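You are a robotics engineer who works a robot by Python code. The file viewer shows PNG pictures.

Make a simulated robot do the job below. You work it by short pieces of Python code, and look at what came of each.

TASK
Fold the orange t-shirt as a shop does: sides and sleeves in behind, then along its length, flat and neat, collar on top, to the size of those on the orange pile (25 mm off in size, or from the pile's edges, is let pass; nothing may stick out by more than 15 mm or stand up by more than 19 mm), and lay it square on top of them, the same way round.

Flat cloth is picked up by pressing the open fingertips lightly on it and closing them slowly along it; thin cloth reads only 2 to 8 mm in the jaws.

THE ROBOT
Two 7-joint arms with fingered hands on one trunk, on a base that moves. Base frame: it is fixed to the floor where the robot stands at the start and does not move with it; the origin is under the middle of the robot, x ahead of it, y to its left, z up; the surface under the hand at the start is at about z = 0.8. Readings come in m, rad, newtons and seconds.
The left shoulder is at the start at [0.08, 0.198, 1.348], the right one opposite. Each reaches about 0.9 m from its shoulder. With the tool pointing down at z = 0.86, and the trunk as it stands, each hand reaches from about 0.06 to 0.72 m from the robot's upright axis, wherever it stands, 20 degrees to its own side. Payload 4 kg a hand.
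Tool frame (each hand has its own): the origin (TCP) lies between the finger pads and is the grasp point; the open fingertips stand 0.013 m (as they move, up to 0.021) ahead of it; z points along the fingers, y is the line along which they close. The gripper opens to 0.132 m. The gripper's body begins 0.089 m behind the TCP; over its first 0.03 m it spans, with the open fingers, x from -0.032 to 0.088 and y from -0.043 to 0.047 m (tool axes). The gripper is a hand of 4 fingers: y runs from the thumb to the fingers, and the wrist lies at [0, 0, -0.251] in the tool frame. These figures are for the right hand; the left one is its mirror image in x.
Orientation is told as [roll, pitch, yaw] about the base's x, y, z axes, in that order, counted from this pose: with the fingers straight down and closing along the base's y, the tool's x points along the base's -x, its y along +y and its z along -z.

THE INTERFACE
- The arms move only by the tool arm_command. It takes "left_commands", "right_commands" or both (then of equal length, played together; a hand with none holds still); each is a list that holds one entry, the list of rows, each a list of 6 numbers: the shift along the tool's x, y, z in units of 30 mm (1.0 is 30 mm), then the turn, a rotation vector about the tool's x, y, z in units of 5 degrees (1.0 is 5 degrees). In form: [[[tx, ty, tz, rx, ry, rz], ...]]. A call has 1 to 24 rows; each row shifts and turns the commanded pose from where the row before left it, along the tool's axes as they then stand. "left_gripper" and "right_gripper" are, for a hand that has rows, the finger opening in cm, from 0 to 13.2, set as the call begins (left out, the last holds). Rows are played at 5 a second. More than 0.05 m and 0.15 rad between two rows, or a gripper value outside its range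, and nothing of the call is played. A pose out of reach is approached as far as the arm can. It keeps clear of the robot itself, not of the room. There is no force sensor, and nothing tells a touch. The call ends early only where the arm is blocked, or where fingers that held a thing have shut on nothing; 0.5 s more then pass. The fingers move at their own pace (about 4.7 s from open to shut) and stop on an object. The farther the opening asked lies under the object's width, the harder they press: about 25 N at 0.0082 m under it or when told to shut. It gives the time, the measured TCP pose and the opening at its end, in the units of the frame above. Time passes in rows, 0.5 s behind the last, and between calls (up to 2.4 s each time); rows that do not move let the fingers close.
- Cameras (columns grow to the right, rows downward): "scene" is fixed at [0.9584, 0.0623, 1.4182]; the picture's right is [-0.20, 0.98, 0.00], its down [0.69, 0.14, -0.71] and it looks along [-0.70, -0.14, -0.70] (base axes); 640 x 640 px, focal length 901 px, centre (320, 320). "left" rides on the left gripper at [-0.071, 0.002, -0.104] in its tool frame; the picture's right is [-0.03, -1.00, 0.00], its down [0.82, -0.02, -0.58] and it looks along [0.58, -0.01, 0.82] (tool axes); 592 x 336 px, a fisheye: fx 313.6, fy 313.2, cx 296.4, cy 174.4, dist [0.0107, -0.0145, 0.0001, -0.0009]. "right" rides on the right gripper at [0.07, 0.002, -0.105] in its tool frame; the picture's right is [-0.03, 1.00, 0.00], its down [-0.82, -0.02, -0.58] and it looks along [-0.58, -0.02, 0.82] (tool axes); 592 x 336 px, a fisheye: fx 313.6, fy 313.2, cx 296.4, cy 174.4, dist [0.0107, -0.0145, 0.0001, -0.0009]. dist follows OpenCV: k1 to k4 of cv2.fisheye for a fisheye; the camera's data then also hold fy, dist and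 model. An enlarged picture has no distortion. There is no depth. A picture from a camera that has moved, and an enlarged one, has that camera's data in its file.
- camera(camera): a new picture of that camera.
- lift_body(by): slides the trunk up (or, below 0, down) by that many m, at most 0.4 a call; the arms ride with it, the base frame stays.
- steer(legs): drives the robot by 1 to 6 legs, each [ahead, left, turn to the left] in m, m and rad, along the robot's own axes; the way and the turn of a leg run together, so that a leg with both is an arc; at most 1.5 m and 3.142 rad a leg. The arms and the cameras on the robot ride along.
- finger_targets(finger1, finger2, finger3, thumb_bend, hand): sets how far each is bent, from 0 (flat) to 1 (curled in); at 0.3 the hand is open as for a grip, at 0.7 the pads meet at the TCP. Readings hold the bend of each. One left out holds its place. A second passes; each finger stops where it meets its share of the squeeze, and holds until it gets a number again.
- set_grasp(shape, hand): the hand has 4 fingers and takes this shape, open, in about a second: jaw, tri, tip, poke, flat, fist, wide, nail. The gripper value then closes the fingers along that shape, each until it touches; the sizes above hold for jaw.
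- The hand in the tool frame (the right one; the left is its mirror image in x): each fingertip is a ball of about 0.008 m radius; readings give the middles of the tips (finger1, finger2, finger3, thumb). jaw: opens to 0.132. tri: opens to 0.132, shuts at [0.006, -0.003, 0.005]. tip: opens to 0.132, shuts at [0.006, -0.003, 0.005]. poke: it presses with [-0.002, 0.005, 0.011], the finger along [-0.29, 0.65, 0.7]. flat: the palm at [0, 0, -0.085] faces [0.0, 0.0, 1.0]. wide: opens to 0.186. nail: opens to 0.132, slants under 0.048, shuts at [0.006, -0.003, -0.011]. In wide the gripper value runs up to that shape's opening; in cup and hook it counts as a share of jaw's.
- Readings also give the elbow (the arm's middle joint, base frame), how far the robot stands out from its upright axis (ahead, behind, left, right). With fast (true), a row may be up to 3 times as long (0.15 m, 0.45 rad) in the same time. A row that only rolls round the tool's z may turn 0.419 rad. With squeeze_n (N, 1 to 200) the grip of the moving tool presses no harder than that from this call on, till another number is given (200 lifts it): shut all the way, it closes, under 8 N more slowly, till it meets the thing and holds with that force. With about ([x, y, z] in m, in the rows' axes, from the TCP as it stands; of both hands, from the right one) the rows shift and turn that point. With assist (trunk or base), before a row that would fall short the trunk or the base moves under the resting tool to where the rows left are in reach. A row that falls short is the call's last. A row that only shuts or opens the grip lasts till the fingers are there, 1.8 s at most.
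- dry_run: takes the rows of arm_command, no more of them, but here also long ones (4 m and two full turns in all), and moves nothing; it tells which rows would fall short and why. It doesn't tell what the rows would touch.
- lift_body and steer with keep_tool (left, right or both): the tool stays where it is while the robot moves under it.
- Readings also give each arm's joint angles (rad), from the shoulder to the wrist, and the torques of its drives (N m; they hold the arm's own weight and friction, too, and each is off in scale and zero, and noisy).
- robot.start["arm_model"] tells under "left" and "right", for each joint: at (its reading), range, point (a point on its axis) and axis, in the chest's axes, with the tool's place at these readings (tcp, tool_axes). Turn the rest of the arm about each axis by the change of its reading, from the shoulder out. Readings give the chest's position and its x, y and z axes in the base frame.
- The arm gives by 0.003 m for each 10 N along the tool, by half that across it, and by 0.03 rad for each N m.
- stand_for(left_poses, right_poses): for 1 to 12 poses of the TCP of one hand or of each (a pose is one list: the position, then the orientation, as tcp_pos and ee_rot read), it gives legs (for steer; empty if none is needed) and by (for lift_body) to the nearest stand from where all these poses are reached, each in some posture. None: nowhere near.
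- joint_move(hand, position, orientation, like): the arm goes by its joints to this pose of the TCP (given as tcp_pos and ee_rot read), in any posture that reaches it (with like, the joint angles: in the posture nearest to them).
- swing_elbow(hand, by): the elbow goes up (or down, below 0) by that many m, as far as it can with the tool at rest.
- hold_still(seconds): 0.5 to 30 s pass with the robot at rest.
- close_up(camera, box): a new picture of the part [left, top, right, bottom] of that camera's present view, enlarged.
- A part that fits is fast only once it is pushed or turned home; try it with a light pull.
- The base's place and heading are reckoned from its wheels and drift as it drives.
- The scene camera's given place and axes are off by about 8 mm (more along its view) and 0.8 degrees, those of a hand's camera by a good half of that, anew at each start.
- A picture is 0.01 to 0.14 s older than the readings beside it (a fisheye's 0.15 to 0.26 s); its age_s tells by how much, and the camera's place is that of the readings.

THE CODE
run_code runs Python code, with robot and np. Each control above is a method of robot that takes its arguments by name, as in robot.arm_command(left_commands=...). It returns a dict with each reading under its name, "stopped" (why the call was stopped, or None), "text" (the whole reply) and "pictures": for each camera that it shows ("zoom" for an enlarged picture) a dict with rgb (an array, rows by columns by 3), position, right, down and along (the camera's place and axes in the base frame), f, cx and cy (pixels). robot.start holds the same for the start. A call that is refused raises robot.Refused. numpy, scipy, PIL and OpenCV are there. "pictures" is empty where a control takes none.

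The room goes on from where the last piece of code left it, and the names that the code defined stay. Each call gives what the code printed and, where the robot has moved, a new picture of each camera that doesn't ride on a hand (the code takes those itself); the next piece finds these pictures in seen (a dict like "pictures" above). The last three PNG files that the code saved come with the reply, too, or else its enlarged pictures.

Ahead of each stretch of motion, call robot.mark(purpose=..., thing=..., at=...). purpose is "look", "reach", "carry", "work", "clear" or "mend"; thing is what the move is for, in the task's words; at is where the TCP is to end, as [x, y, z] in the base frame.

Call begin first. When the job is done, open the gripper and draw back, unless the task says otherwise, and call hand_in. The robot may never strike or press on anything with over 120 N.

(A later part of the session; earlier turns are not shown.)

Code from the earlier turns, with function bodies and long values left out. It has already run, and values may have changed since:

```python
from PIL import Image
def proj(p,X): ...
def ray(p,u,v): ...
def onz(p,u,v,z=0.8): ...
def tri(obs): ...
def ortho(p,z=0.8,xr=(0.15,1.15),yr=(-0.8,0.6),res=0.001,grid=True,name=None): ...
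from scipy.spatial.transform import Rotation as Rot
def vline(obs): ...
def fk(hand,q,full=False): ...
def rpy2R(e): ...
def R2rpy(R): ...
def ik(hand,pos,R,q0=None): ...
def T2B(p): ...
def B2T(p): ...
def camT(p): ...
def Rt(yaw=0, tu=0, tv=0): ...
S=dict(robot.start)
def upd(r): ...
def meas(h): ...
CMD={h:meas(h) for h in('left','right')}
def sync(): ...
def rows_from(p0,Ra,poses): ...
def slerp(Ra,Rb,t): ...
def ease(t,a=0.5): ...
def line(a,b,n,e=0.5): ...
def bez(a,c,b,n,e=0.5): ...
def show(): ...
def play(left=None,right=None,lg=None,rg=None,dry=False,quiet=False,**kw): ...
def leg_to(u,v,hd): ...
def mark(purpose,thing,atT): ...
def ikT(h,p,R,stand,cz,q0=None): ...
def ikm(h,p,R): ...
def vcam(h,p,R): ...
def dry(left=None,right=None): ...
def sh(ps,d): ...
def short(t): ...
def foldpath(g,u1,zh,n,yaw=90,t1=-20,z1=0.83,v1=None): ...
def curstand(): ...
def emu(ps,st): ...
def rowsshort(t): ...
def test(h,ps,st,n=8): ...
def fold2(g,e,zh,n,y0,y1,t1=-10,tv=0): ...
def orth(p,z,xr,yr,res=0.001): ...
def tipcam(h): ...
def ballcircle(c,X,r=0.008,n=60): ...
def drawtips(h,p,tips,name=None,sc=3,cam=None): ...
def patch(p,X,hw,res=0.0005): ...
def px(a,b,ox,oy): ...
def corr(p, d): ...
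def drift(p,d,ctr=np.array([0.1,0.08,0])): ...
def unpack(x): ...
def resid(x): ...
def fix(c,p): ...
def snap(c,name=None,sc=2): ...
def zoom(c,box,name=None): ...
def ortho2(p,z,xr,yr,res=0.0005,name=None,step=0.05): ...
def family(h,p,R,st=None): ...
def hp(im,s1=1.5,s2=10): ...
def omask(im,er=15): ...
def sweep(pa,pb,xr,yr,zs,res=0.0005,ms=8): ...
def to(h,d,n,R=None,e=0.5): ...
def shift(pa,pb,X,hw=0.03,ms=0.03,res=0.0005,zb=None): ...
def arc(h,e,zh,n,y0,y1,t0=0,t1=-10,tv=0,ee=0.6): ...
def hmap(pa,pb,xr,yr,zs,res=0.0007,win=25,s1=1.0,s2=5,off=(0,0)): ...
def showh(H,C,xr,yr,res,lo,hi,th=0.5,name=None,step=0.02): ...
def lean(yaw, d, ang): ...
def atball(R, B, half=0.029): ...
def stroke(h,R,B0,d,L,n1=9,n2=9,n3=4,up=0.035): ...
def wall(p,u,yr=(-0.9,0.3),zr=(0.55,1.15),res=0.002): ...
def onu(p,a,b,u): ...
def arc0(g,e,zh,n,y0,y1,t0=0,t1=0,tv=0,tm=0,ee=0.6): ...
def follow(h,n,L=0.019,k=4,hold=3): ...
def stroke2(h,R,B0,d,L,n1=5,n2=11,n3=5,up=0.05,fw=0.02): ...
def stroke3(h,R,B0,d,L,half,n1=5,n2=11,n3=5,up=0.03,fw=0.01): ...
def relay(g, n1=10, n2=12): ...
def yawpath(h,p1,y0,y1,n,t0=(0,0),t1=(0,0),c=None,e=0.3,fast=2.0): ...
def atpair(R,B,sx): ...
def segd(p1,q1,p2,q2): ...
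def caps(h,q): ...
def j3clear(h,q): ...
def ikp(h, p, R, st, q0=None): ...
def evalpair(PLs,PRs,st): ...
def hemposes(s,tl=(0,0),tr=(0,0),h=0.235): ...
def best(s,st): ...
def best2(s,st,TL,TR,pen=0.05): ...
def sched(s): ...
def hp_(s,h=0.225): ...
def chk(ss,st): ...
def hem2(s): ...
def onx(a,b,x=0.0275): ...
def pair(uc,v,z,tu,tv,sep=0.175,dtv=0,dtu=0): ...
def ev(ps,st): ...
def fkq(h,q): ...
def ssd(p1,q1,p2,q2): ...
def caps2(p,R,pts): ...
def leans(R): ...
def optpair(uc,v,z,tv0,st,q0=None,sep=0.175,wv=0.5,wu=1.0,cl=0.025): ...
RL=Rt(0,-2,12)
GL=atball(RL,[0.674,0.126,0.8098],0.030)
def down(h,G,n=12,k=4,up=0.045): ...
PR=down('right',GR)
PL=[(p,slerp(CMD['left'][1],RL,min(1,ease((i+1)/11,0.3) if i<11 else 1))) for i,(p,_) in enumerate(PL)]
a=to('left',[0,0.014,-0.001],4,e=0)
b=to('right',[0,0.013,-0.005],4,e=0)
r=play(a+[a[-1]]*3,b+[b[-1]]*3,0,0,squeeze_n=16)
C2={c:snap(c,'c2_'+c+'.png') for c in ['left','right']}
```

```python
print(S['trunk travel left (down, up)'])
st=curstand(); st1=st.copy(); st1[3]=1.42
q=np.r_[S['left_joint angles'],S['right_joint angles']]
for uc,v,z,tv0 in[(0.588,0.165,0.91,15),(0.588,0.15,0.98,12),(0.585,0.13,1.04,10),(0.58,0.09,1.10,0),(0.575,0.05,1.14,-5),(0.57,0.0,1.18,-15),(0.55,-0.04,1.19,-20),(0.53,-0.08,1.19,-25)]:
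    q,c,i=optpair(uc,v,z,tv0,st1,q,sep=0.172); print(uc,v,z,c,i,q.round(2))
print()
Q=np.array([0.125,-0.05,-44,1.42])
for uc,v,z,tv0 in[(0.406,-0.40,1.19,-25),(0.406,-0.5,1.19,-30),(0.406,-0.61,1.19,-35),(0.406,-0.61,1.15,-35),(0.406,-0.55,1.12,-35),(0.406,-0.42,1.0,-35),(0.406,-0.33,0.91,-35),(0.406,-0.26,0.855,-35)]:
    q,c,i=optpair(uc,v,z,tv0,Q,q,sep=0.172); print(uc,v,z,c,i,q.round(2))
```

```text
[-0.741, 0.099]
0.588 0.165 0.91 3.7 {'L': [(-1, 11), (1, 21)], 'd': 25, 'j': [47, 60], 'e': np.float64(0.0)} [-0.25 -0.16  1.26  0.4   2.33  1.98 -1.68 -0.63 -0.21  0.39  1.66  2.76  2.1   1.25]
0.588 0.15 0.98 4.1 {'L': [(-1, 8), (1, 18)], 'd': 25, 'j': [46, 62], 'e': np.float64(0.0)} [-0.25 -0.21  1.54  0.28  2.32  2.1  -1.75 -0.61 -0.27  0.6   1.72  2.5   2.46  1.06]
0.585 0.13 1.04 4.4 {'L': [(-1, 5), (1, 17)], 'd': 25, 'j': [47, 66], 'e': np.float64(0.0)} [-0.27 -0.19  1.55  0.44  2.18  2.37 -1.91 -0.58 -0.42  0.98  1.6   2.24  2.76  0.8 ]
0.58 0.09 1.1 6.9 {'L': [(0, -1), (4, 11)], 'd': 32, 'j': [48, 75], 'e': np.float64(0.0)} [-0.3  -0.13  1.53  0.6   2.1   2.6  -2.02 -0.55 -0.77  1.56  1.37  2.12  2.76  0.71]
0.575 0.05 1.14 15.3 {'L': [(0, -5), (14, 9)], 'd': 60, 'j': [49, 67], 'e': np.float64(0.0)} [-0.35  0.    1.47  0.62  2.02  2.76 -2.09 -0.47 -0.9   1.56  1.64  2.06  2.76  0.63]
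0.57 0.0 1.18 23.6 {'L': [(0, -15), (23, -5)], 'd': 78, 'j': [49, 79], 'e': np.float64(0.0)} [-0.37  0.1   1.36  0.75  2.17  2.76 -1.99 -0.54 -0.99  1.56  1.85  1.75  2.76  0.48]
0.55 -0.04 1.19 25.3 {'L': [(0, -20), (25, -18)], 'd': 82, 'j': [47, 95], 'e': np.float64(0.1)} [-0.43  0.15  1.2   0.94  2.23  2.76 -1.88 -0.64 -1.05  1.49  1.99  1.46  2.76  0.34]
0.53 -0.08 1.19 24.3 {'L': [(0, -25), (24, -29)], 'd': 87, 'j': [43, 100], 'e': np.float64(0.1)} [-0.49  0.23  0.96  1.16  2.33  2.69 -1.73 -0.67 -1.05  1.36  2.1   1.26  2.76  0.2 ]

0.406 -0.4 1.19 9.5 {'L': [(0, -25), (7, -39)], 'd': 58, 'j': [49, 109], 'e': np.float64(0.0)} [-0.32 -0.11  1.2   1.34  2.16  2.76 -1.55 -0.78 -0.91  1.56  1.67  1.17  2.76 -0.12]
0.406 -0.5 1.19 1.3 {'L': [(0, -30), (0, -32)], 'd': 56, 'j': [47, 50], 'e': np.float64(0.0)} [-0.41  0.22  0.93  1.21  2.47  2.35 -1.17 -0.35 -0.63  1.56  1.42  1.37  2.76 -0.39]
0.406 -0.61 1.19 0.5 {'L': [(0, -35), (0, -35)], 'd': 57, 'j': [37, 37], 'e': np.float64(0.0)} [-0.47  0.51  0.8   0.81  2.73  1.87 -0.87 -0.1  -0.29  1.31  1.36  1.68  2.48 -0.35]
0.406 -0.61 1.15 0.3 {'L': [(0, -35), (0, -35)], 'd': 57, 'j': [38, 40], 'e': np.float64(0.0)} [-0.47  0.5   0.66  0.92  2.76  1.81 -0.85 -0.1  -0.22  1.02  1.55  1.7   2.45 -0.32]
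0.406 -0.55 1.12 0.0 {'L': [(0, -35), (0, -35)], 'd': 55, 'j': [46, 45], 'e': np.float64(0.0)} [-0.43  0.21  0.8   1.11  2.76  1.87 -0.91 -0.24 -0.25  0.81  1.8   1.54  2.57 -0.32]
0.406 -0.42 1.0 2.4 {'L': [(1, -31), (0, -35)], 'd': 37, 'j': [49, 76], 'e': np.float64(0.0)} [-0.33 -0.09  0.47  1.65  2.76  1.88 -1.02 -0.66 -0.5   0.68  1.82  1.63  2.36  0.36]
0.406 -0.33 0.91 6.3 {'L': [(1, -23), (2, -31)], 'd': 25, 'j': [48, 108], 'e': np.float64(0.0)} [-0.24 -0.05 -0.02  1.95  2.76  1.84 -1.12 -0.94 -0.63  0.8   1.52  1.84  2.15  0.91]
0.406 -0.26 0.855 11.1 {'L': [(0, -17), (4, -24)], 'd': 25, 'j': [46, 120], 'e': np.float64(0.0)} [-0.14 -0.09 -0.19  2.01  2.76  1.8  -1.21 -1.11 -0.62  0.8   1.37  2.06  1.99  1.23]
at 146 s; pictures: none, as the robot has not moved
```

```python
st1=curstand(); st1[3]=1.428
q0=np.r_[[-0.37,0.1,1.36,0.75,2.17,2.76,-1.99],[-0.54,-0.99,1.56,1.85,1.75,2.76,0.48]]
for uc in(0.58,0.62,0.66,0.69):
    for v in(0.08,0.0,-0.08,-0.14):
        q,c,i=optpair(uc,v,1.172,-15+v*100,st1,q0,sep=0.172,wv=0.15); print(uc,v,c,i,q.round(2))
```

```text
0.58 0.08 11.7 {'L': [(0, -15), (10, 29)], 'd': 86, 'j': [46, 39], 'e': np.float64(0.0)} [-0.2  -0.15  1.56  0.77  2.19  2.76 -2.14 -0.27 -0.83  1.56  1.57  2.51  2.76  0.71]
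0.58 0.0 18.7 {'L': [(0, -14), (18, 20)], 'd': 89, 'j': [49, 16], 'e': np.float64(0.0)} [-0.36  0.12  1.31  0.74  2.23  2.68 -1.93 -0.08 -0.93  1.56  1.7   2.39  2.76  0.47]
0.58 -0.08 14.5 {'L': [(-1, -24), (14, -39)], 'd': 25, 'j': [45, 97], 'e': np.float64(0.0)} [-0.42  0.31  0.98  0.9   2.55  2.43 -1.63 -0.7  -0.89  1.56  1.52  1.11  2.76  0.23]
0.58 -0.14 6.6 {'L': [(-1, -32), (6, -41)], 'd': 25, 'j': [38, 69], 'e': np.float64(0.0)} [-0.46  0.54  0.5   1.18  2.73  2.28 -1.46 -0.5  -0.81  1.56  1.43  1.1   2.76  0.07]
0.62 0.08 9.3 {'L': [(0, -10), (7, 34)], 'd': 85, 'j': [51, 36], 'e': np.float64(0.0)} [-0.2   0.1   1.44  0.59  2.1   2.76 -2.19 -0.21 -0.62  1.56  1.29  2.62  2.76  0.69]
0.62 0.0 17.2 {'L': [(0, -15), (16, 26)], 'd': 88, 'j': [51, 15], 'e': np.float64(0.0)} [-0.31  0.31  1.07  0.79  2.24  2.69 -1.99 -0.05 -0.72  1.56  1.45  2.49  2.76  0.49]
0.62 -0.08 12.7 {'L': [(-1, -27), (12, -36)], 'd': 25, 'j': [48, 79], 'e': np.float64(0.1)} [-0.35  0.46  0.75  0.97  2.65  2.38 -1.64 -0.61 -0.68  1.56  1.33  1.18  2.76  0.2 ]
0.62 -0.14 6.7 {'L': [(-1, -30), (7, -36)], 'd': 25, 'j': [40, 57], 'e': np.float64(0.1)} [-0.42  0.65  0.47  1.02  2.76  2.21 -1.48 -0.42 -0.62  1.56  1.27  1.22  2.75  0.07]
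0.66 0.08 7.1 {'L': [(0, -12), (3, 35)], 'd': 84, 'j': [58, 40], 'e': np.float64(0.0)} [-0.15  0.26  1.28  0.55  2.24  2.65 -2.13 -0.21 -0.39  1.56  0.98  2.64  2.76  0.66]
0.66 0.0 15.0 {'L': [(0, -15), (14, 24)], 'd': 87, 'j': [55, 28], 'e': np.float64(0.0)} [-0.26  0.47  0.93  0.71  2.34  2.58 -1.95 -0.1  -0.52  1.56  1.22  2.45  2.76  0.5 ]
0.66 -0.08 10.5 {'L': [(-1, -29), (10, -32)], 'd': 25, 'j': [53, 65], 'e': np.float64(0.0)} [-0.29  0.58  0.65  0.88  2.76  2.26 -1.63 -0.53 -0.48  1.56  1.12  1.28  2.76  0.2 ]
0.66 -0.14 8.7 {'L': [(1, -24), (8, -27)], 'd': 25, 'j': [39, 46], 'e': np.float64(0.1)} [-0.42  0.77  0.65  0.55  2.76  2.03 -1.46 -0.31 -0.46  1.56  1.13  1.46  2.72  0.1 ]
0.69 0.08 5.7 {'L': [(0, -9), (1, 29)], 'd': 80, 'j': [64, 46], 'e': np.float64(0.0)} [-0.14  0.45  1.07  0.55  2.18  2.66 -2.17 -0.27 -0.21  1.56  0.78  2.52  2.76  0.63]
0.69 0.0 11.5 {'L': [(0, -19), (10, 27)], 'd': 86, 'j': [62, 35], 'e': np.float64(0.0)} [-0.21  0.58  0.78  0.74  2.47  2.48 -1.9  -0.09 -0.32  1.56  0.95  2.48  2.76  0.49]
0.69 -0.08 11.2 {'L': [(3, -25), (11, -20)], 'd': 33, 'j': [52, 52], 'e': np.float64(0.0)} [-0.31  0.62  0.83  0.54  2.76  2.07 -1.56 -0.4  -0.34  1.56  1.01  1.53  2.76  0.21]
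0.69 -0.14 299.3 {'L': [(63, 9), (-12, -53)], 'd': -37, 'j': [-11, 47], 'e': np.float64(7.5)} [-0.81  0.84 -0.09  1.15  1.64  1.67 -1.16 -0.5   0.05  1.56  0.13  1.    2.76  0.35]
at 146 s; pictures: none, as the robot has not moved
```

```python
from scipy.interpolate import PchipInterpolator as Pc
st1=curstand(); st1[3]=1.428
q=np.r_[S['left_joint angles'],S['right_joint angles']]
W=[(0.588,0.168,0.918,15),(0.588,0.15,0.97,10),(0.588,0.11,1.02,3),(0.588,0.05,1.06,-6),(0.588,-0.02,1.09,-16),(0.588,-0.085,1.125,-26),(0.588,-0.14,1.178,-34)]
for uc,v,z,tv0 in W:
    q,c,i=optpair(uc,v,z,tv0,st1,q,sep=0.172,wv=0.6); print(uc,v,z,c,i,q.round(2))
```

```text
0.588 0.168 0.918 4.2 {'L': [(-1, 12), (1, 20)], 'd': 25, 'j': [47, 60], 'e': np.float64(0.0)} [-0.24 -0.15  1.33  0.29  2.35  1.94 -1.65 -0.64 -0.22  0.41  1.66  2.76  2.09  1.27]
0.588 0.15 0.97 4.7 {'L': [(-1, 6), (1, 16)], 'd': 25, 'j': [45, 65], 'e': np.float64(0.0)} [-0.23 -0.21  1.56  0.2   2.4   1.99 -1.7  -0.64 -0.3   0.64  1.65  2.53  2.36  1.13]
0.588 0.11 1.02 4.9 {'L': [(-1, -1), (2, 9)], 'd': 25, 'j': [46, 66], 'e': np.float64(0.0)} [-0.25 -0.19  1.56  0.35  2.42  2.14 -1.76 -0.61 -0.38  0.86  1.63  2.1   2.76  0.76]
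0.588 0.05 1.06 4.2 {'L': [(-1, -9), (2, -1)], 'd': 25, 'j': [48, 74], 'e': np.float64(0.0)} [-0.3  -0.11  1.52  0.4   2.53  2.16 -1.7  -0.57 -0.67  1.42  1.31  1.9   2.76  0.62]
0.588 -0.02 1.09 5.5 {'L': [(0, -16), (5, -14)], 'd': 25, 'j': [49, 75], 'e': np.float64(0.0)} [-0.37  0.06  1.23  0.66  2.58  2.22 -1.62 -0.54 -0.8   1.56  1.32  1.64  2.76  0.46]
0.588 -0.085 1.125 7.3 {'L': [(0, -26), (7, -28)], 'd': 28, 'j': [46, 72], 'e': np.float64(0.0)} [-0.41  0.23  0.98  0.85  2.73  2.17 -1.51 -0.52 -0.82  1.56  1.39  1.36  2.76  0.27]
0.588 -0.14 1.178 8.2 {'L': [(0, -33), (7, -41)], 'd': 26, 'j': [39, 67], 'e': np.float64(0.0)} [-0.45  0.51  0.57  1.14  2.76  2.23 -1.43 -0.49 -0.77  1.56  1.42  1.1   2.76  0.06]
at 146 s; pictures: none, as the robot has not moved
```

```python
def pairpath(W,n,e=0.5,sep=0.172):
    # W rows: uc,v,z,yaw,tuL,tvL,tuR,tvR
    W=np.array(W,float); d=np.r_[0,np.cumsum(np.linalg.norm(np.diff(W[:,:3],axis=0),axis=1)+0.0008*np.abs(np.diff(W[:,3])))]; f=Pc(d,W)
    PL=[];PR=[]
    for i in range(1,n+1):
        w=f(d[-1]*ease(i/n,e)); Z=Rot.from_euler('z',w[3],degrees=True).as_matrix(); o=Z@np.array([sep/2,0,0])
        PL.append((w[:3]+o,Z@Rt(0,w[4],w[5]))); PR.append((w[:3]-o,Z@Rt(0,w[6],w[7])))
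    return PL,PR
print(CMD['left'][0],CMD['right'][0])
WL=[(0.588,0.168,0.917,0,-2,12,1,21),(0.588,0.152,0.97,0,-1,6,1,16),(0.588,0.11,1.02,0,-1,-1,2,9),(0.588,0.05,1.06,0,-1,-9,3,-1),(0.588,-0.02,1.09,0,0,-16,5,-14),(0.588,-0.085,1.125,0,0,-25,7,-28),(0.588,-0.14,1.178,0,0,-32,8,-40)]
PL,PR=pairpath(WL,22)
print((evalpair(PL,PR,st1)*1000).round(0).T)
print(test('left',PL[1::2],st1,4)); print(test('right',PR[1::2],st1,4))
```

```text
[0.6742 0.1683 0.8199] [0.5019 0.1682 0.8202]
[[ 0.  0.  0.  0.  0.  0.  0.  0.  0.  0.  0.  0.  0.  0.  0.  0.  0.  0.  0.  0.  0.  0.]
 [ 0.  0.  0.  0.  0.  0.  0.  0.  0.  0.  0.  0.  0.  0.  0.  0.  0.  0.  0.  0.  0.  0.]
 [17. 15. 13. 13. 13. 15. 18. 21. 24. 27. 28. 28. 28. 28. 29. 29. 29. 29. 29. 28. 28. 27.]
 [49. 49. 48. 49. 49. 49. 50. 50. 50. 50. 50. 49. 48. 47. 47. 46. 45. 44. 43. 42. 41. 40.]
 [70. 70. 70. 69. 68. 67. 66. 68. 71. 73. 74. 74. 73. 73. 73. 72. 71. 70. 68. 67. 66. 65.]]
ok
ok
at 146 s; pictures: scene
```

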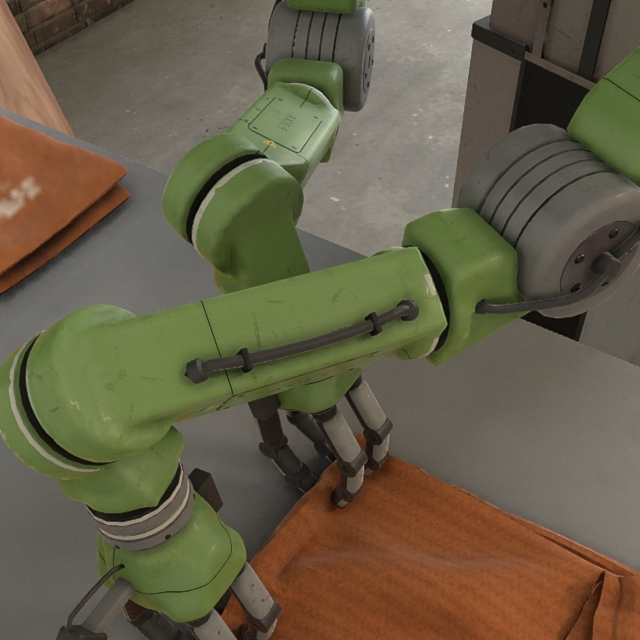

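```python
mark('carry','folded orange t-shirt',[0.674,-0.14,1.178])
c0={h:CMD[h] for h in CMD}; z0=S['chest position'][2]
r=upd(robot.lift_body(by=0.097)); dz=S['chest position'][2]-z0; print(r['stopped'],dz)
for h in CMD: CMD[h]=(c0[h][0]+[0,0,dz],c0[h][1])
show()
C3={c:snap(c,'c3_'+c+'.png') for c in ['left','right']}
for h in CMD: print(h,np.round(S[h+'_fingertips'],4).tolist())
```

```text
None 0.09600000000000009
left T [0.6739 0.1682 0.916 ] err [-0.3168 -0.0764  0.0749] rot err [-0.03  0.05  0.08] gap 0.0016 q [-0.236, -0.072, 0.869, 0.873, 2.155, 2.267, -1.88] tq [0.26, 10.61, 12.96, 5.81, -0.32, 0.08, -0.03]
right T [0.5019 0.1682 0.9171] err [-0.004  -0.0652  0.8818] rot err [ 0.2   0.02 -0.12] gap 0.0004 q [-0.653, -0.227, 0.398, 1.672, 2.779, 2.075, 1.295] tq [0.35, 7.73, 9.68, 5.84, 0.33, 0.28, -0.28]
t 147.9 base T [0.1653 0.1804] -17.16 chest z 1.4271
left [[-0.0175, 0.0151, 0.005], [0.018, 0.0133, 0.0052], [0.0188, -0.0078, 0.0051], [-0.0184, -0.0061, 0.0059]]
right [[0.0185, 0.0118, 0.0065], [-0.0178, 0.0094, 0.0064], [-0.0182, -0.0101, 0.006], [0.0185, -0.0086, 0.0058]]
at 148 s; pictures: scene, c3_left.png, c3_right.png
```

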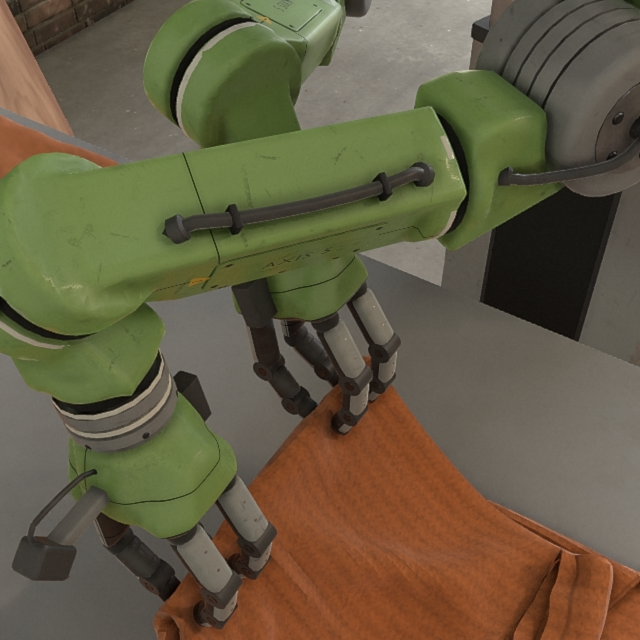

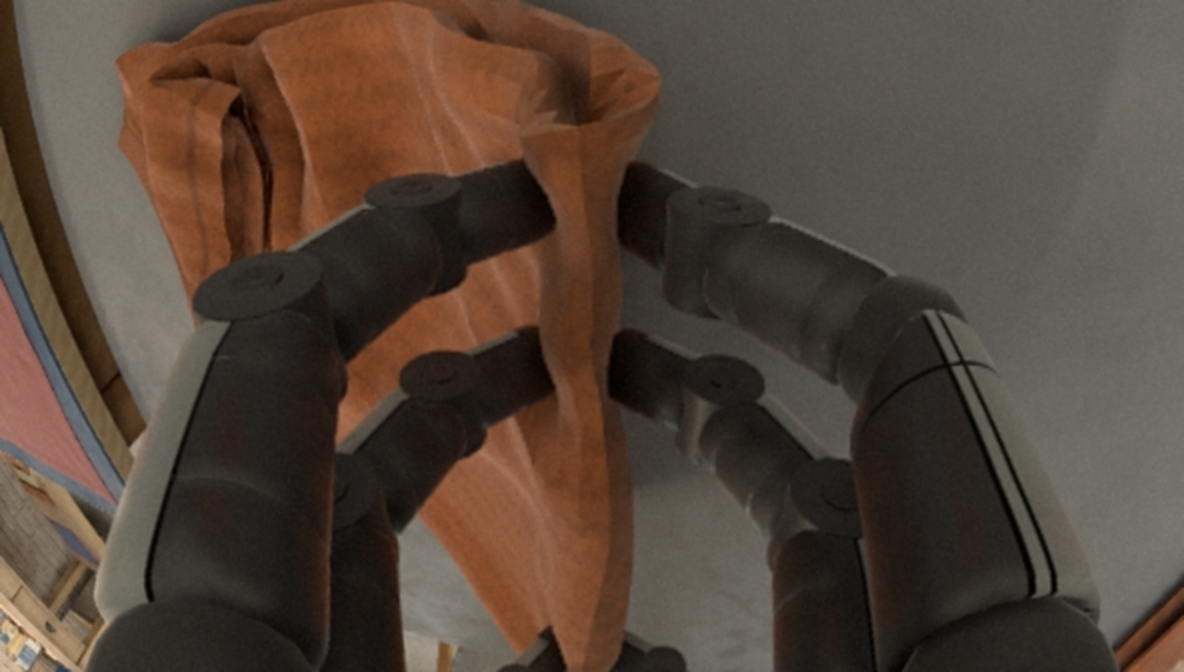

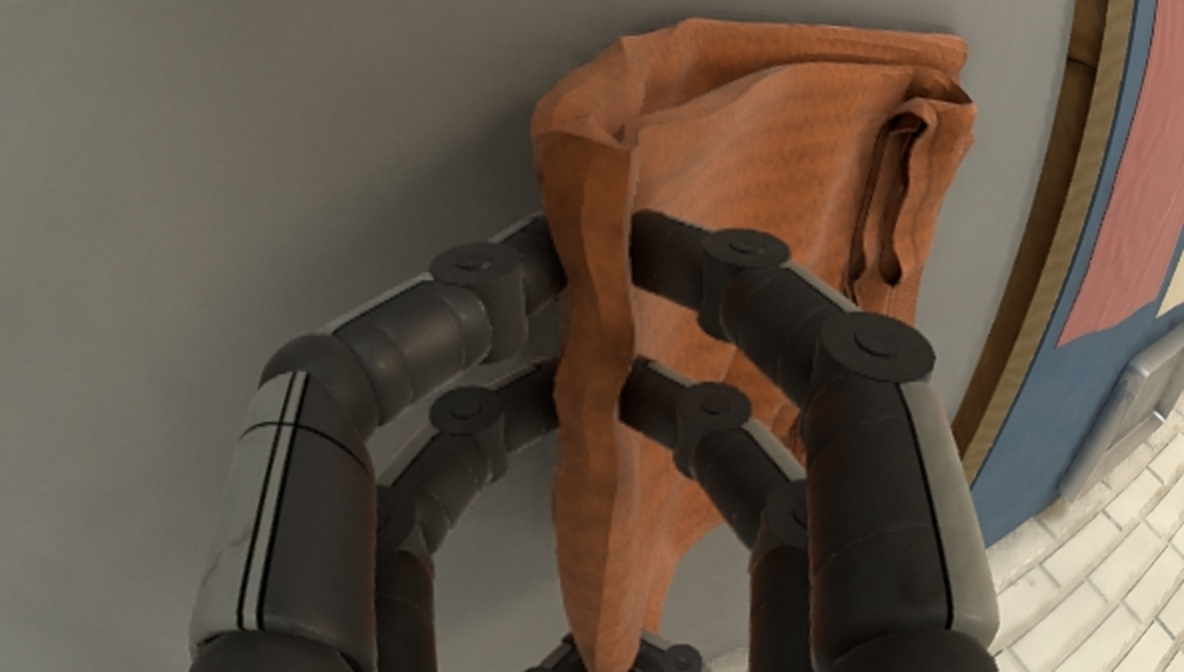

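```python
WL=[(0.588,0.168,0.916,0,-2,12,1,21),(0.588,0.152,0.97,0,-1,3,1,17),(0.588,0.11,1.02,0,-1,-3,2,9),(0.588,0.05,1.06,0,-1,-10,3,-1),(0.588,-0.02,1.09,0,0,-17,5,-14),(0.588,-0.085,1.125,0,0,-25,7,-28),(0.588,-0.14,1.177,0,0,-32,8,-40)]
PL,PR=pairpath(WL,22,0.7)
E=evalpair(PL,PR,curstand()); print((E*1000).round(0).T)
t=dry(PL,PR); print(t)
if 'every row' in t and E[:,2].min()>0.015:
    mark('carry','folded orange t-shirt',PL[-1][0])
    r=play(PL,PR); print(r['stopped'])
    C4={c:snap(c,'c4_'+c+'.png') for c in ['scene','left','right']}
    for h in CMD: print(h,np.round(S[h+'_fingertips'],4).tolist())
```

```text
[[ 0.  0.  0.  0.  0.  0.  0.  0.  0.  0.  0.  0.  0.  0.  0.  0.  0.  0.  0.  0.  0.  0.]
 [ 0.  0.  0.  0.  0.  0.  0.  0.  0.  0.  0.  0.  0.  0.  0.  0.  0.  0.  0.  0.  0.  0.]
 [19. 20. 22. 23. 23. 23. 23. 24. 27. 29. 31. 31. 30. 30. 30. 30. 29. 28. 28. 28. 28. 27.]
 [49. 48. 48. 48. 48. 48. 49. 50. 50. 50. 50. 49. 48. 48. 47. 45. 44. 43. 42. 42. 41. 40.]
 [70. 70. 69. 69. 68. 67. 66. 67. 71. 73. 74. 74. 73. 73. 72. 72. 70. 69. 68. 67. 66. 65.]]
every row is in reach
left T [ 0.6737 -0.1402  1.1778] err [-0.2563 -0.1795  0.8   ] rot err [ 0.03 -0.23 -0.2 ] gap 0.0012 q [-0.456, 0.414, 0.778, 1.0, 2.765, 2.21, -1.438] tq [0.93, 15.2, 13.72, 6.21, 0.38, -0.08, -0.04]
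right T [ 0.5018 -0.1395  1.1781] err [-0.1654  0.5025  1.1   ] rot err [-0.23  0.03 -0.11] gap 0.0 q [-0.511, -0.901, 1.681, 1.382, 1.197, 2.684, 0.185] tq [0.54, 5.4, 12.08, 5.38, -0.65, -0.79, -0.27]
t 153.7 base T [0.1653 0.1804] -17.16 chest z 1.4262
None
left [[-0.0185, 0.0117, 0.0043], [0.0186, 0.0124, 0.0048], [0.0179, -0.0074, 0.0062], [-0.0181, -0.0077, 0.0063]]
right [[0.0178, 0.0097, 0.0048], [-0.0181, 0.0079, 0.0063], [-0.0173, -0.0106, 0.0064], [0.0185, -0.0099, 0.0072]]
at 154 s; pictures: scene, c4_scene.png, c4_left.png, c4_right.png
```

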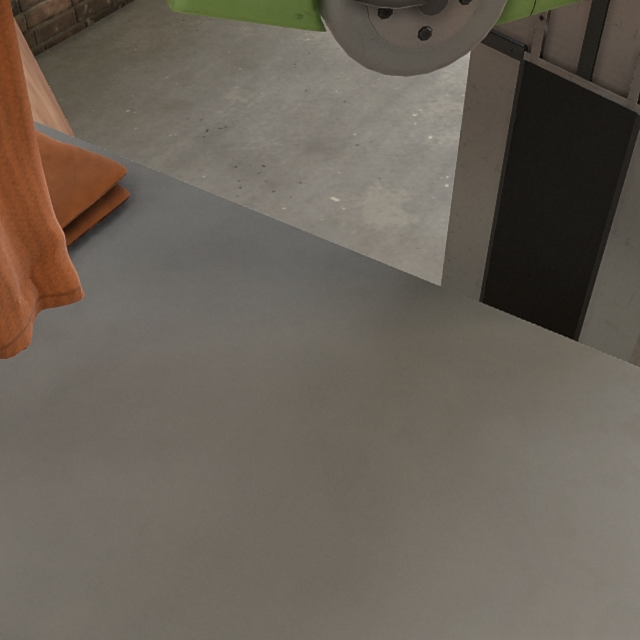

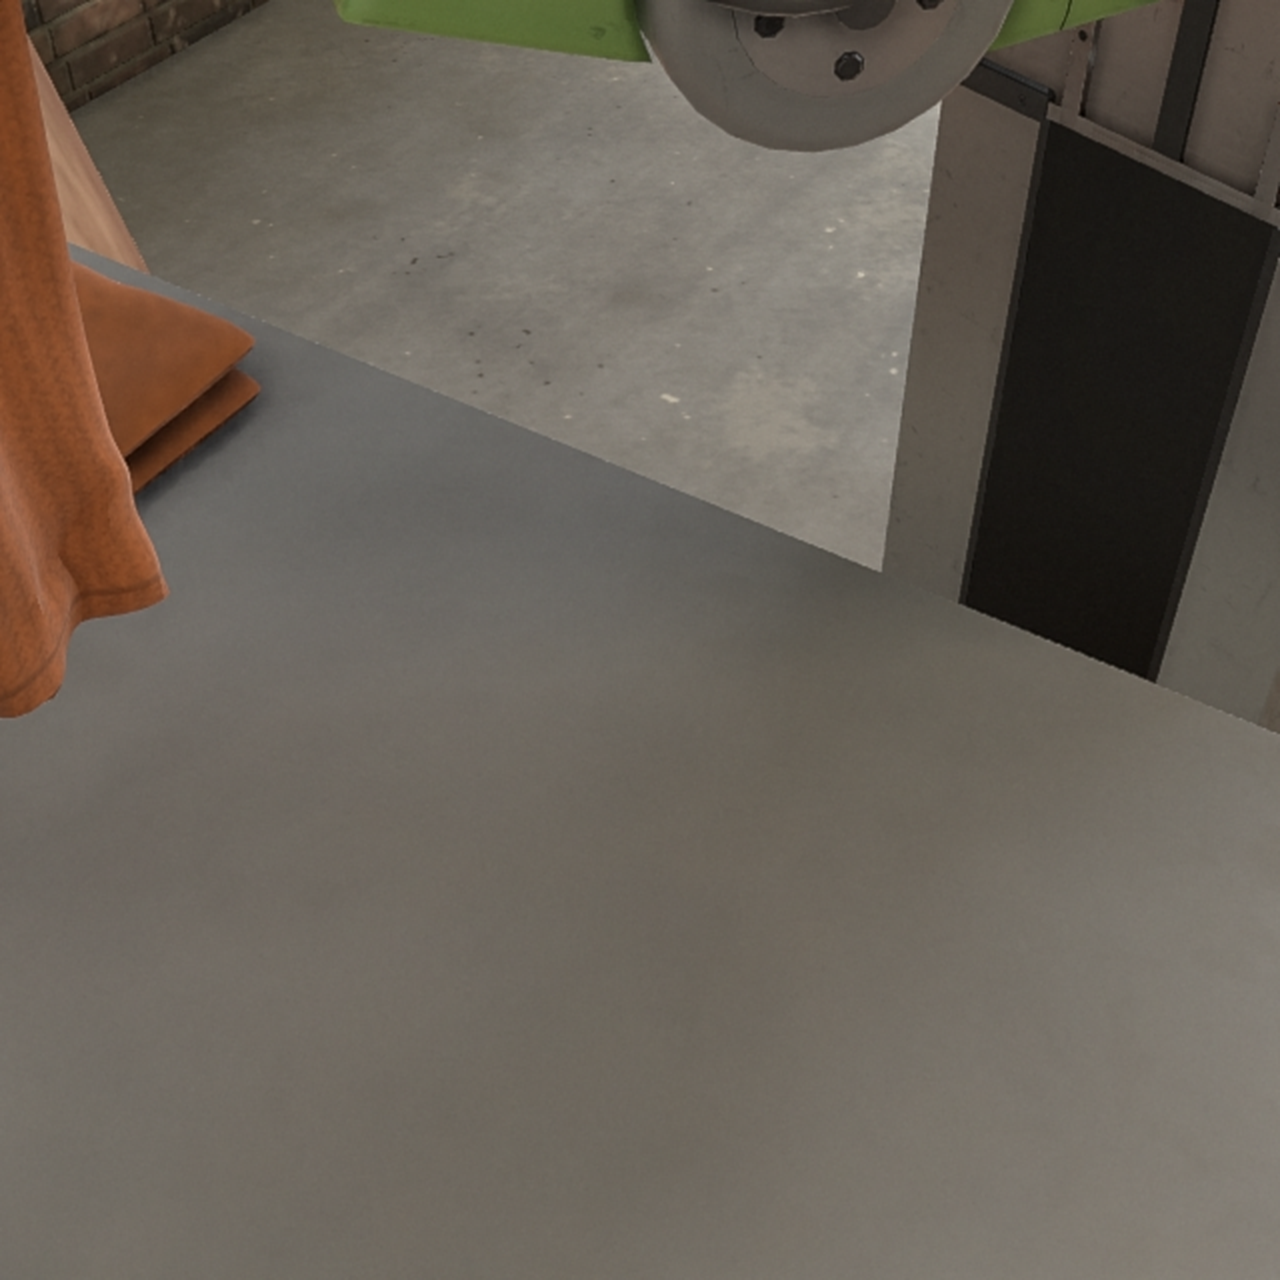

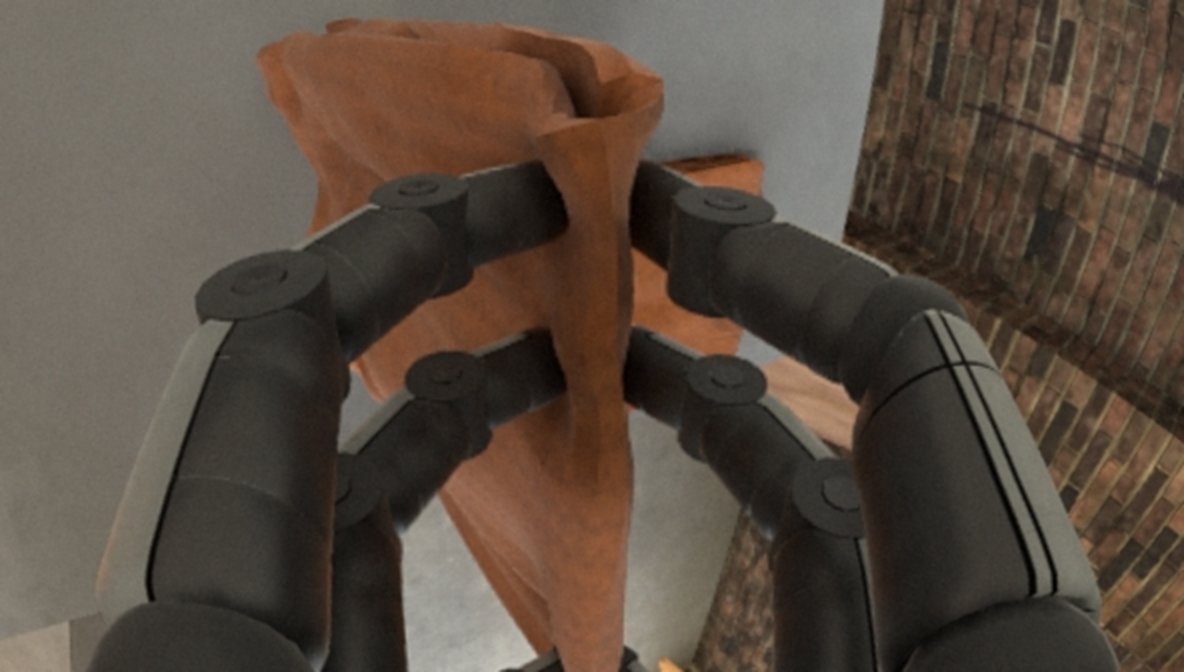

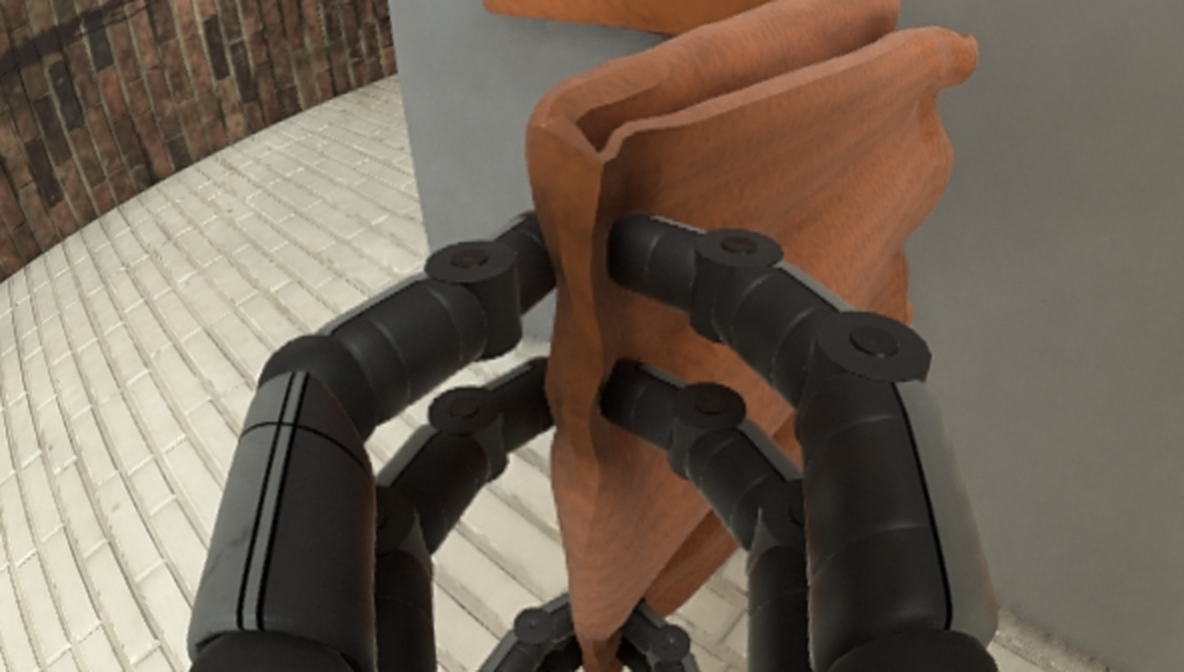

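```python
print(tri([(C4['scene'],166/2,597/2),(C4['right'],974/2,42/2)]))
print(tri([(C4['scene'],166/2,597/2),(C4['right'],972/2,70/2)]))
for (c,r_) in[(166,597),(80,620),(10,716)]:
    d=ray(C4['scene'],c/2,r_/2); p=C4['scene']['position']
    print([(p+d*(v-p[1])/d[1]).round(3) for v in(-0.16,-0.14,-0.12)])
zl=zoom('left',[220,10,380,170],'zl.png'); zr=zoom('right',[220,10,380,170],'zr.png')
def crop(p,box,s=4): 
    return Image.fromarray(p['rgb']).crop(box).resize(((box[2]-box[0])*s,(box[3]-box[1])*s),Image.LANCZOS)
im=Image.new('RGB',(3*400,2*800))
for j,h in enumerate(['left','right']):
    for i,C in enumerate([C2,C3,C4]): im.paste(crop(C[h],(245,20,345,220)),(i*400,j*800))
im.save('cmp.png')
```

```text
(array([ 0.4816, -0.1174,  0.863 ]), [np.float64(0.0024558386090929806), np.float64(0.0024558386090929698)])
(array([ 0.4928, -0.1102,  0.8758]), [np.float64(0.00691532618556984), np.float64(0.00691532618556978)])
[array([ 0.445, -0.16 ,  0.813]), array([ 0.461, -0.14 ,  0.835]), array([ 0.477, -0.12 ,  0.858])]
[array([ 0.497, -0.16 ,  0.839]), array([ 0.511, -0.14 ,  0.86 ]), array([ 0.525, -0.12 ,  0.882])]
[array([ 0.548, -0.16 ,  0.819]), array([ 0.56 , -0.14 ,  0.841]), array([ 0.572, -0.12 ,  0.863])]
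at 154 s; pictures: zl.png, zr.png, cmp.png
```

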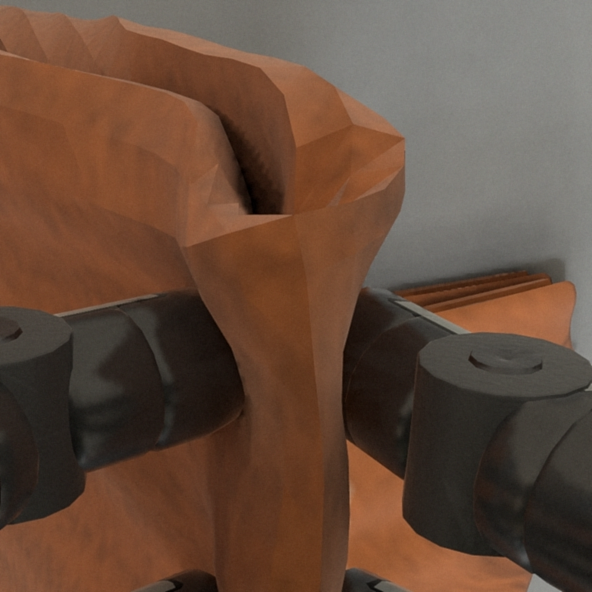

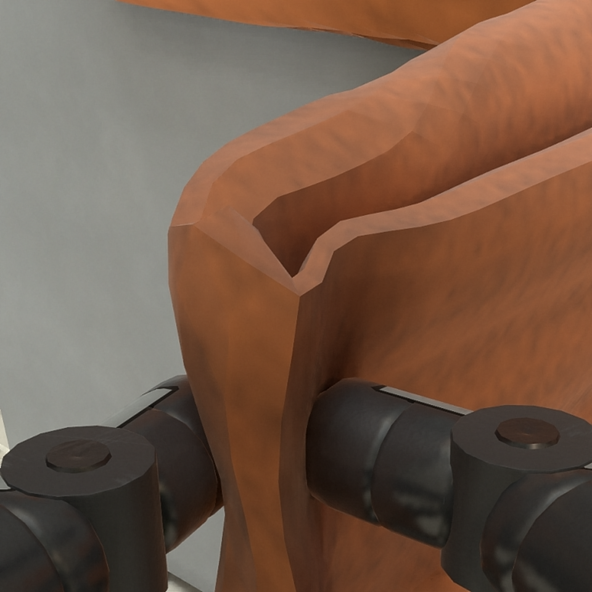

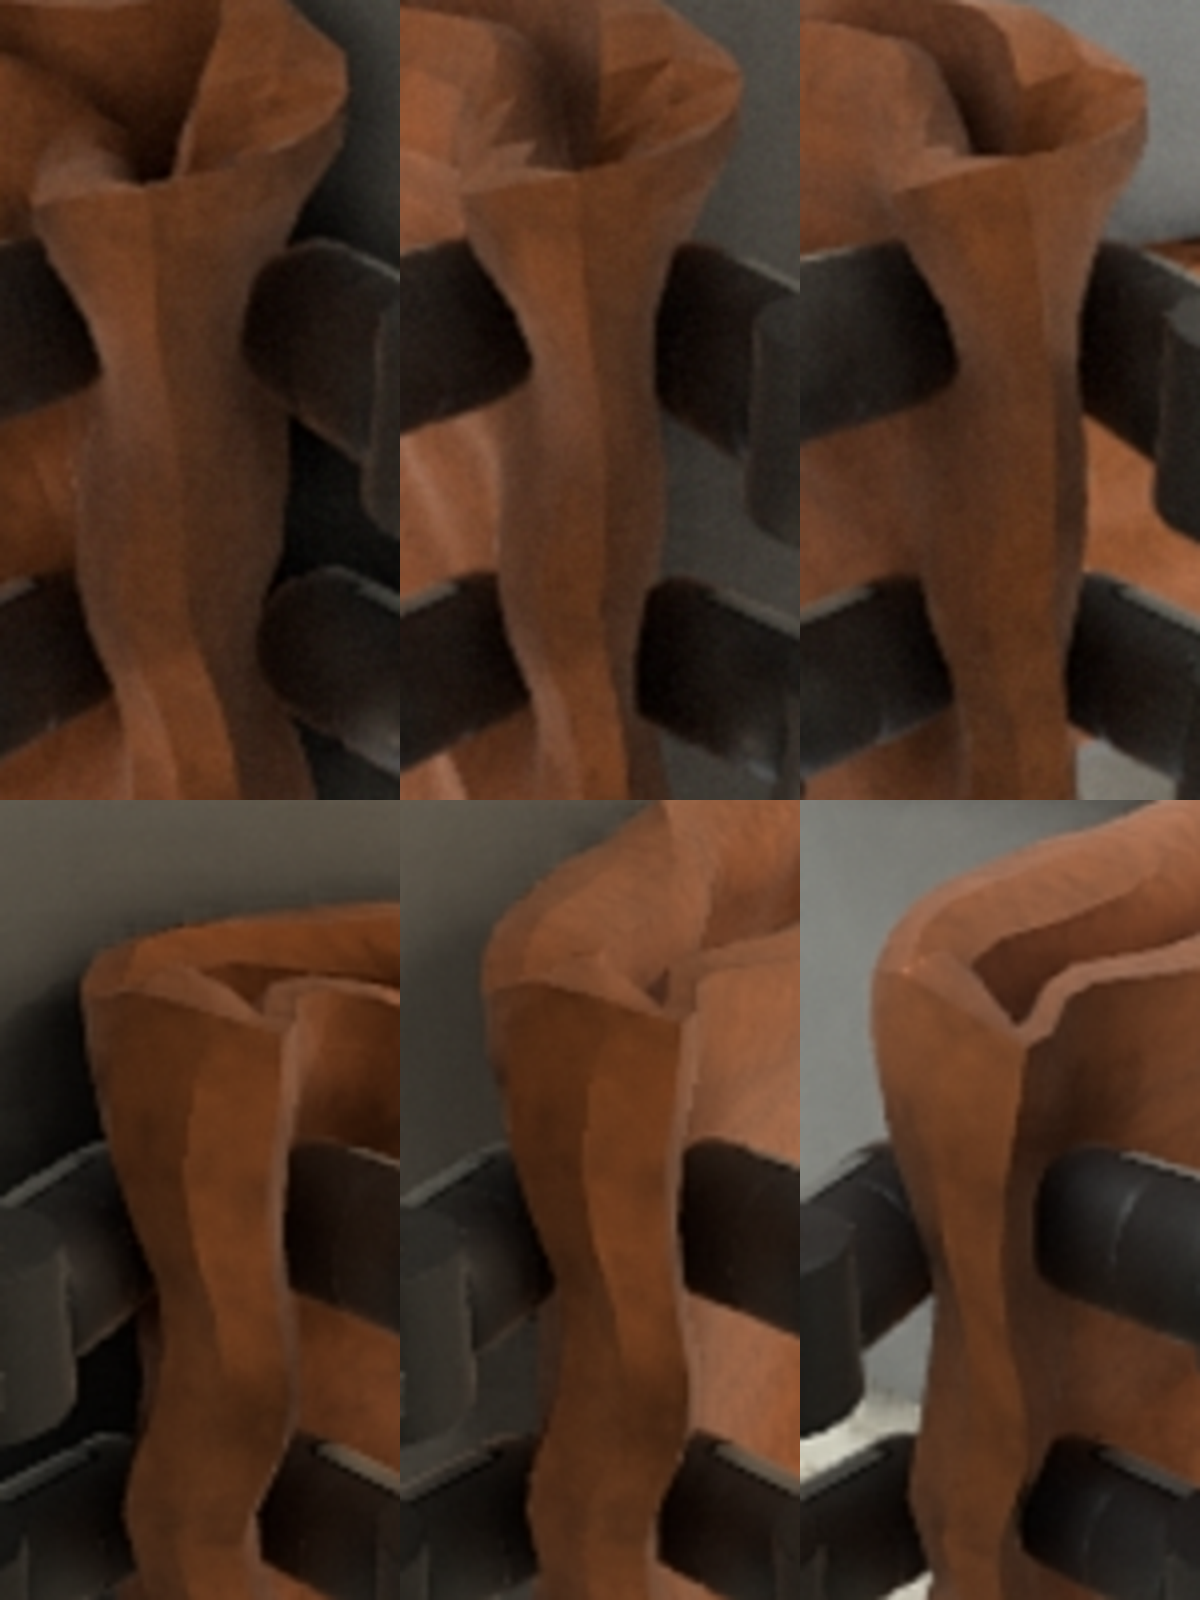

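```python
q00=np.r_[[-0.47,0.51,0.8,0.81,2.73,1.87,-0.87],[-0.1,-0.29,1.31,1.36,1.68,2.48,-0.35]]
for Qs in[(0.125,-0.05,-44),(0.14,-0.05,-50),(0.14,-0.03,-52),(0.15,-0.05,-44),(0.15,-0.08,-40),(0.13,-0.08,-50),(0.11,-0.08,-56),(0.14,-0.02,-58),(0.16,-0.05,-38)]:
    st=np.r_[Qs,1.426]; q=q00; o=[]
    cu=Qs[0]+(-0.07*np.cos(np.radians(Qs[2]))-0.136*np.sin(np.radians(Qs[2])))
    for uc,v,z,tv0 in[(0.406,-0.635,1.178,-35),(0.406,-0.635,1.135,-35),(0.406,-0.50,1.12,-35),(0.406,-0.39,1.03,-35),(0.406,-0.305,0.94,-35),(0.406,-0.256,0.855,-35)]:
        q,c,i=optpair(uc,v,z,tv0,st,q,sep=0.172); o.append((i['L'],i['d'],i['j'],float(i['e']),q[[3,7,8]].round(2).tolist()))
    print(Qs,'col',round(cu,3)); 
    for k in(0,2,5): print('    ',o[k])
```

```text
(0.125, -0.05, -44) col 0.169
     ([(0, -35), (0, -35)], 58, [33, 42], 0.0, [0.84, -0.04, -0.13])
     ([(0, -35), (0, -35)], 55, [47, 52], 0.0, [1.54, -0.39, -0.34])
     ([(0, -17), (4, -24)], 25, [46, 116], 0.0, [1.99, -1.11, -0.57])
(0.14, -0.05, -50) col 0.199
     ([(0, -35), (0, -35)], 59, [43, 48], 0.0, [0.83, -0.14, -0.02])
     ([(0, -35), (0, -35)], 56, [49, 56], 0.0, [1.46, -0.47, -0.32])
     ([(0, -17), (4, -25)], 25, [40, 117], 0.0, [2.07, -1.2, -0.54])
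(0.14, -0.03, -52) col 0.204
     ([(0, -35), (0, -35)], 59, [45, 49], 0.0, [0.74, -0.14, 0.02])
     ([(0, -35), (0, -35)], 57, [49, 54], 0.0, [1.43, -0.45, -0.25])
     ([(1, -17), (4, -27)], 25, [41, 121], 0.0, [2.05, -1.17, -0.59])
(0.15, -0.05, -44) col 0.194
     ([(0, -35), (0, -35)], 59, [31, 38], 0.0, [0.71, 0.0, -0.18])
     ([(0, -35), (0, -35)], 57, [48, 50], 0.0, [1.42, -0.36, -0.4])
     ([(1, -17), (4, -28)], 25, [46, 128], 0.0, [2.04, -1.2, -0.63])
(0.15, -0.08, -40) col 0.184
     ([(0, -35), (0, -35)], 59, [29, 31], 0.0, [0.79, 0.03, -0.28])
     ([(0, -35), (0, -35)], 56, [49, 54], 0.0, [1.45, -0.39, -0.57])
     ([(0, -17), (4, -25)], 25, [46, 129], 0.0, [2.06, -1.24, -0.61])
(0.13, -0.08, -50) col 0.189
     ([(0, -35), (0, -35)], 58, [47, 46], 0.0, [0.99, -0.22, -0.1])
     ([(0, -35), (0, -35)], 54, [47, 64], 0.0, [1.49, -0.58, -0.36])
     ([(0, -16), (5, -20)], 25, [35, 115], 0.0, [2.11, -1.21, -0.51])
(0.11, -0.08, -56) col 0.184
     ([(0, -35), (0, -35)], 57, [55, 48], 0.0, [1.05, -0.36, 0.08])
     ([(0, -35), (0, -35)], 51, [43, 60], 0.0, [1.59, -0.68, -0.2])
     ([(-1, -15), (5, -15)], 25, [28, 101], 0.0, [2.11, -1.18, -0.4])
(0.14, -0.02, -58) col 0.218
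     ([(0, -35), (0, -35)], 60, [53, 51], 0.0, [0.83, -0.24, 0.13])
     ([(0, -35), (0, -35)], 57, [48, 54], 0.0, [1.41, -0.52, -0.18])
     ([(1, -17), (4, -26)], 25, [36, 118], 0.0, [2.08, -1.17, -0.55])
(0.16, -0.05, -38) col 0.189
     ([(0, -35), (0, -35)], 59, [15, 26], 0.0, [0.76, 0.16, -0.26])
     ([(0, -35), (0, -35)], 57, [47, 40], 0.0, [1.22, -0.23, -0.49])
     ([(1, -18), (3, -30)], 25, [50, 131], 0.0, [1.99, -1.2, -0.66])
at 154 s; pictures: none, as the robot has not moved
```

```python
Q=np.array([0.132,-0.048,-44.5])
st0=curstand(); c0=dict(CMD)
def ride(c,sa,sb):
    Z=Rot.from_euler('z',sb[2]-sa[2],degrees=True).as_matrix()
    return (Z@(c[0]-[sa[0],sa[1],sa[3]])+[sb[0],sb[1],sb[3]],Z@c[1])
leg=leg_to(*Q); print(leg)
mark('carry','folded orange t-shirt',ride(c0['left'],st0,np.r_[Q,st0[3]])[0])
r=upd(robot.steer(legs=[leg])); print(r['stopped'])
for h in CMD: CMD[h]=ride(c0[h],st0,curstand())
show()
C5={c:snap(c,'c5_'+c+'.png') for c in ['scene','left','right']}
for h in CMD: print(h,np.round(S[h+'_fingertips'],4).tolist())
```

```text
[0.0892929765665573, -0.2151941107283298, -0.4772280260403311]
None
left T [ 0.4343 -0.5727  1.1771] err [1.3735 3.379  0.1   ] rot err [ 0.02 -0.14  0.03] gap 0.0012 q [-0.456, 0.412, 0.778, 1.002, 2.765, 2.208, -1.435] tq [0.08, 15.23, 14.01, 6.37, 0.24, -0.12, -0.12]
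right T [ 0.2828 -0.4919  1.1774] err [1.9549 3.7924 0.4   ] rot err [ 0.08 -0.23 -0.01] gap 0.0 q [-0.506, -0.901, 1.679, 1.391, 1.204, 2.683, 0.183] tq [-0.15, 4.74, 12.46, 5.56, -0.79, -0.59, -0.22]
t 156.5 base T [ 0.1327 -0.0552] -45.0 chest z 1.4262
left [[-0.0185, 0.0117, 0.0043], [0.0176, 0.0119, 0.0052], [0.0179, -0.0074, 0.0062], [-0.0193, -0.0076, 0.0058]]
right [[0.0178, 0.0097, 0.0048], [-0.0181, 0.0079, 0.0063], [-0.0173, -0.0106, 0.0064], [0.0179, -0.0103, 0.0064]]
at 158 s; pictures: scene, c5_scene.png, c5_left.png, c5_right.png
```

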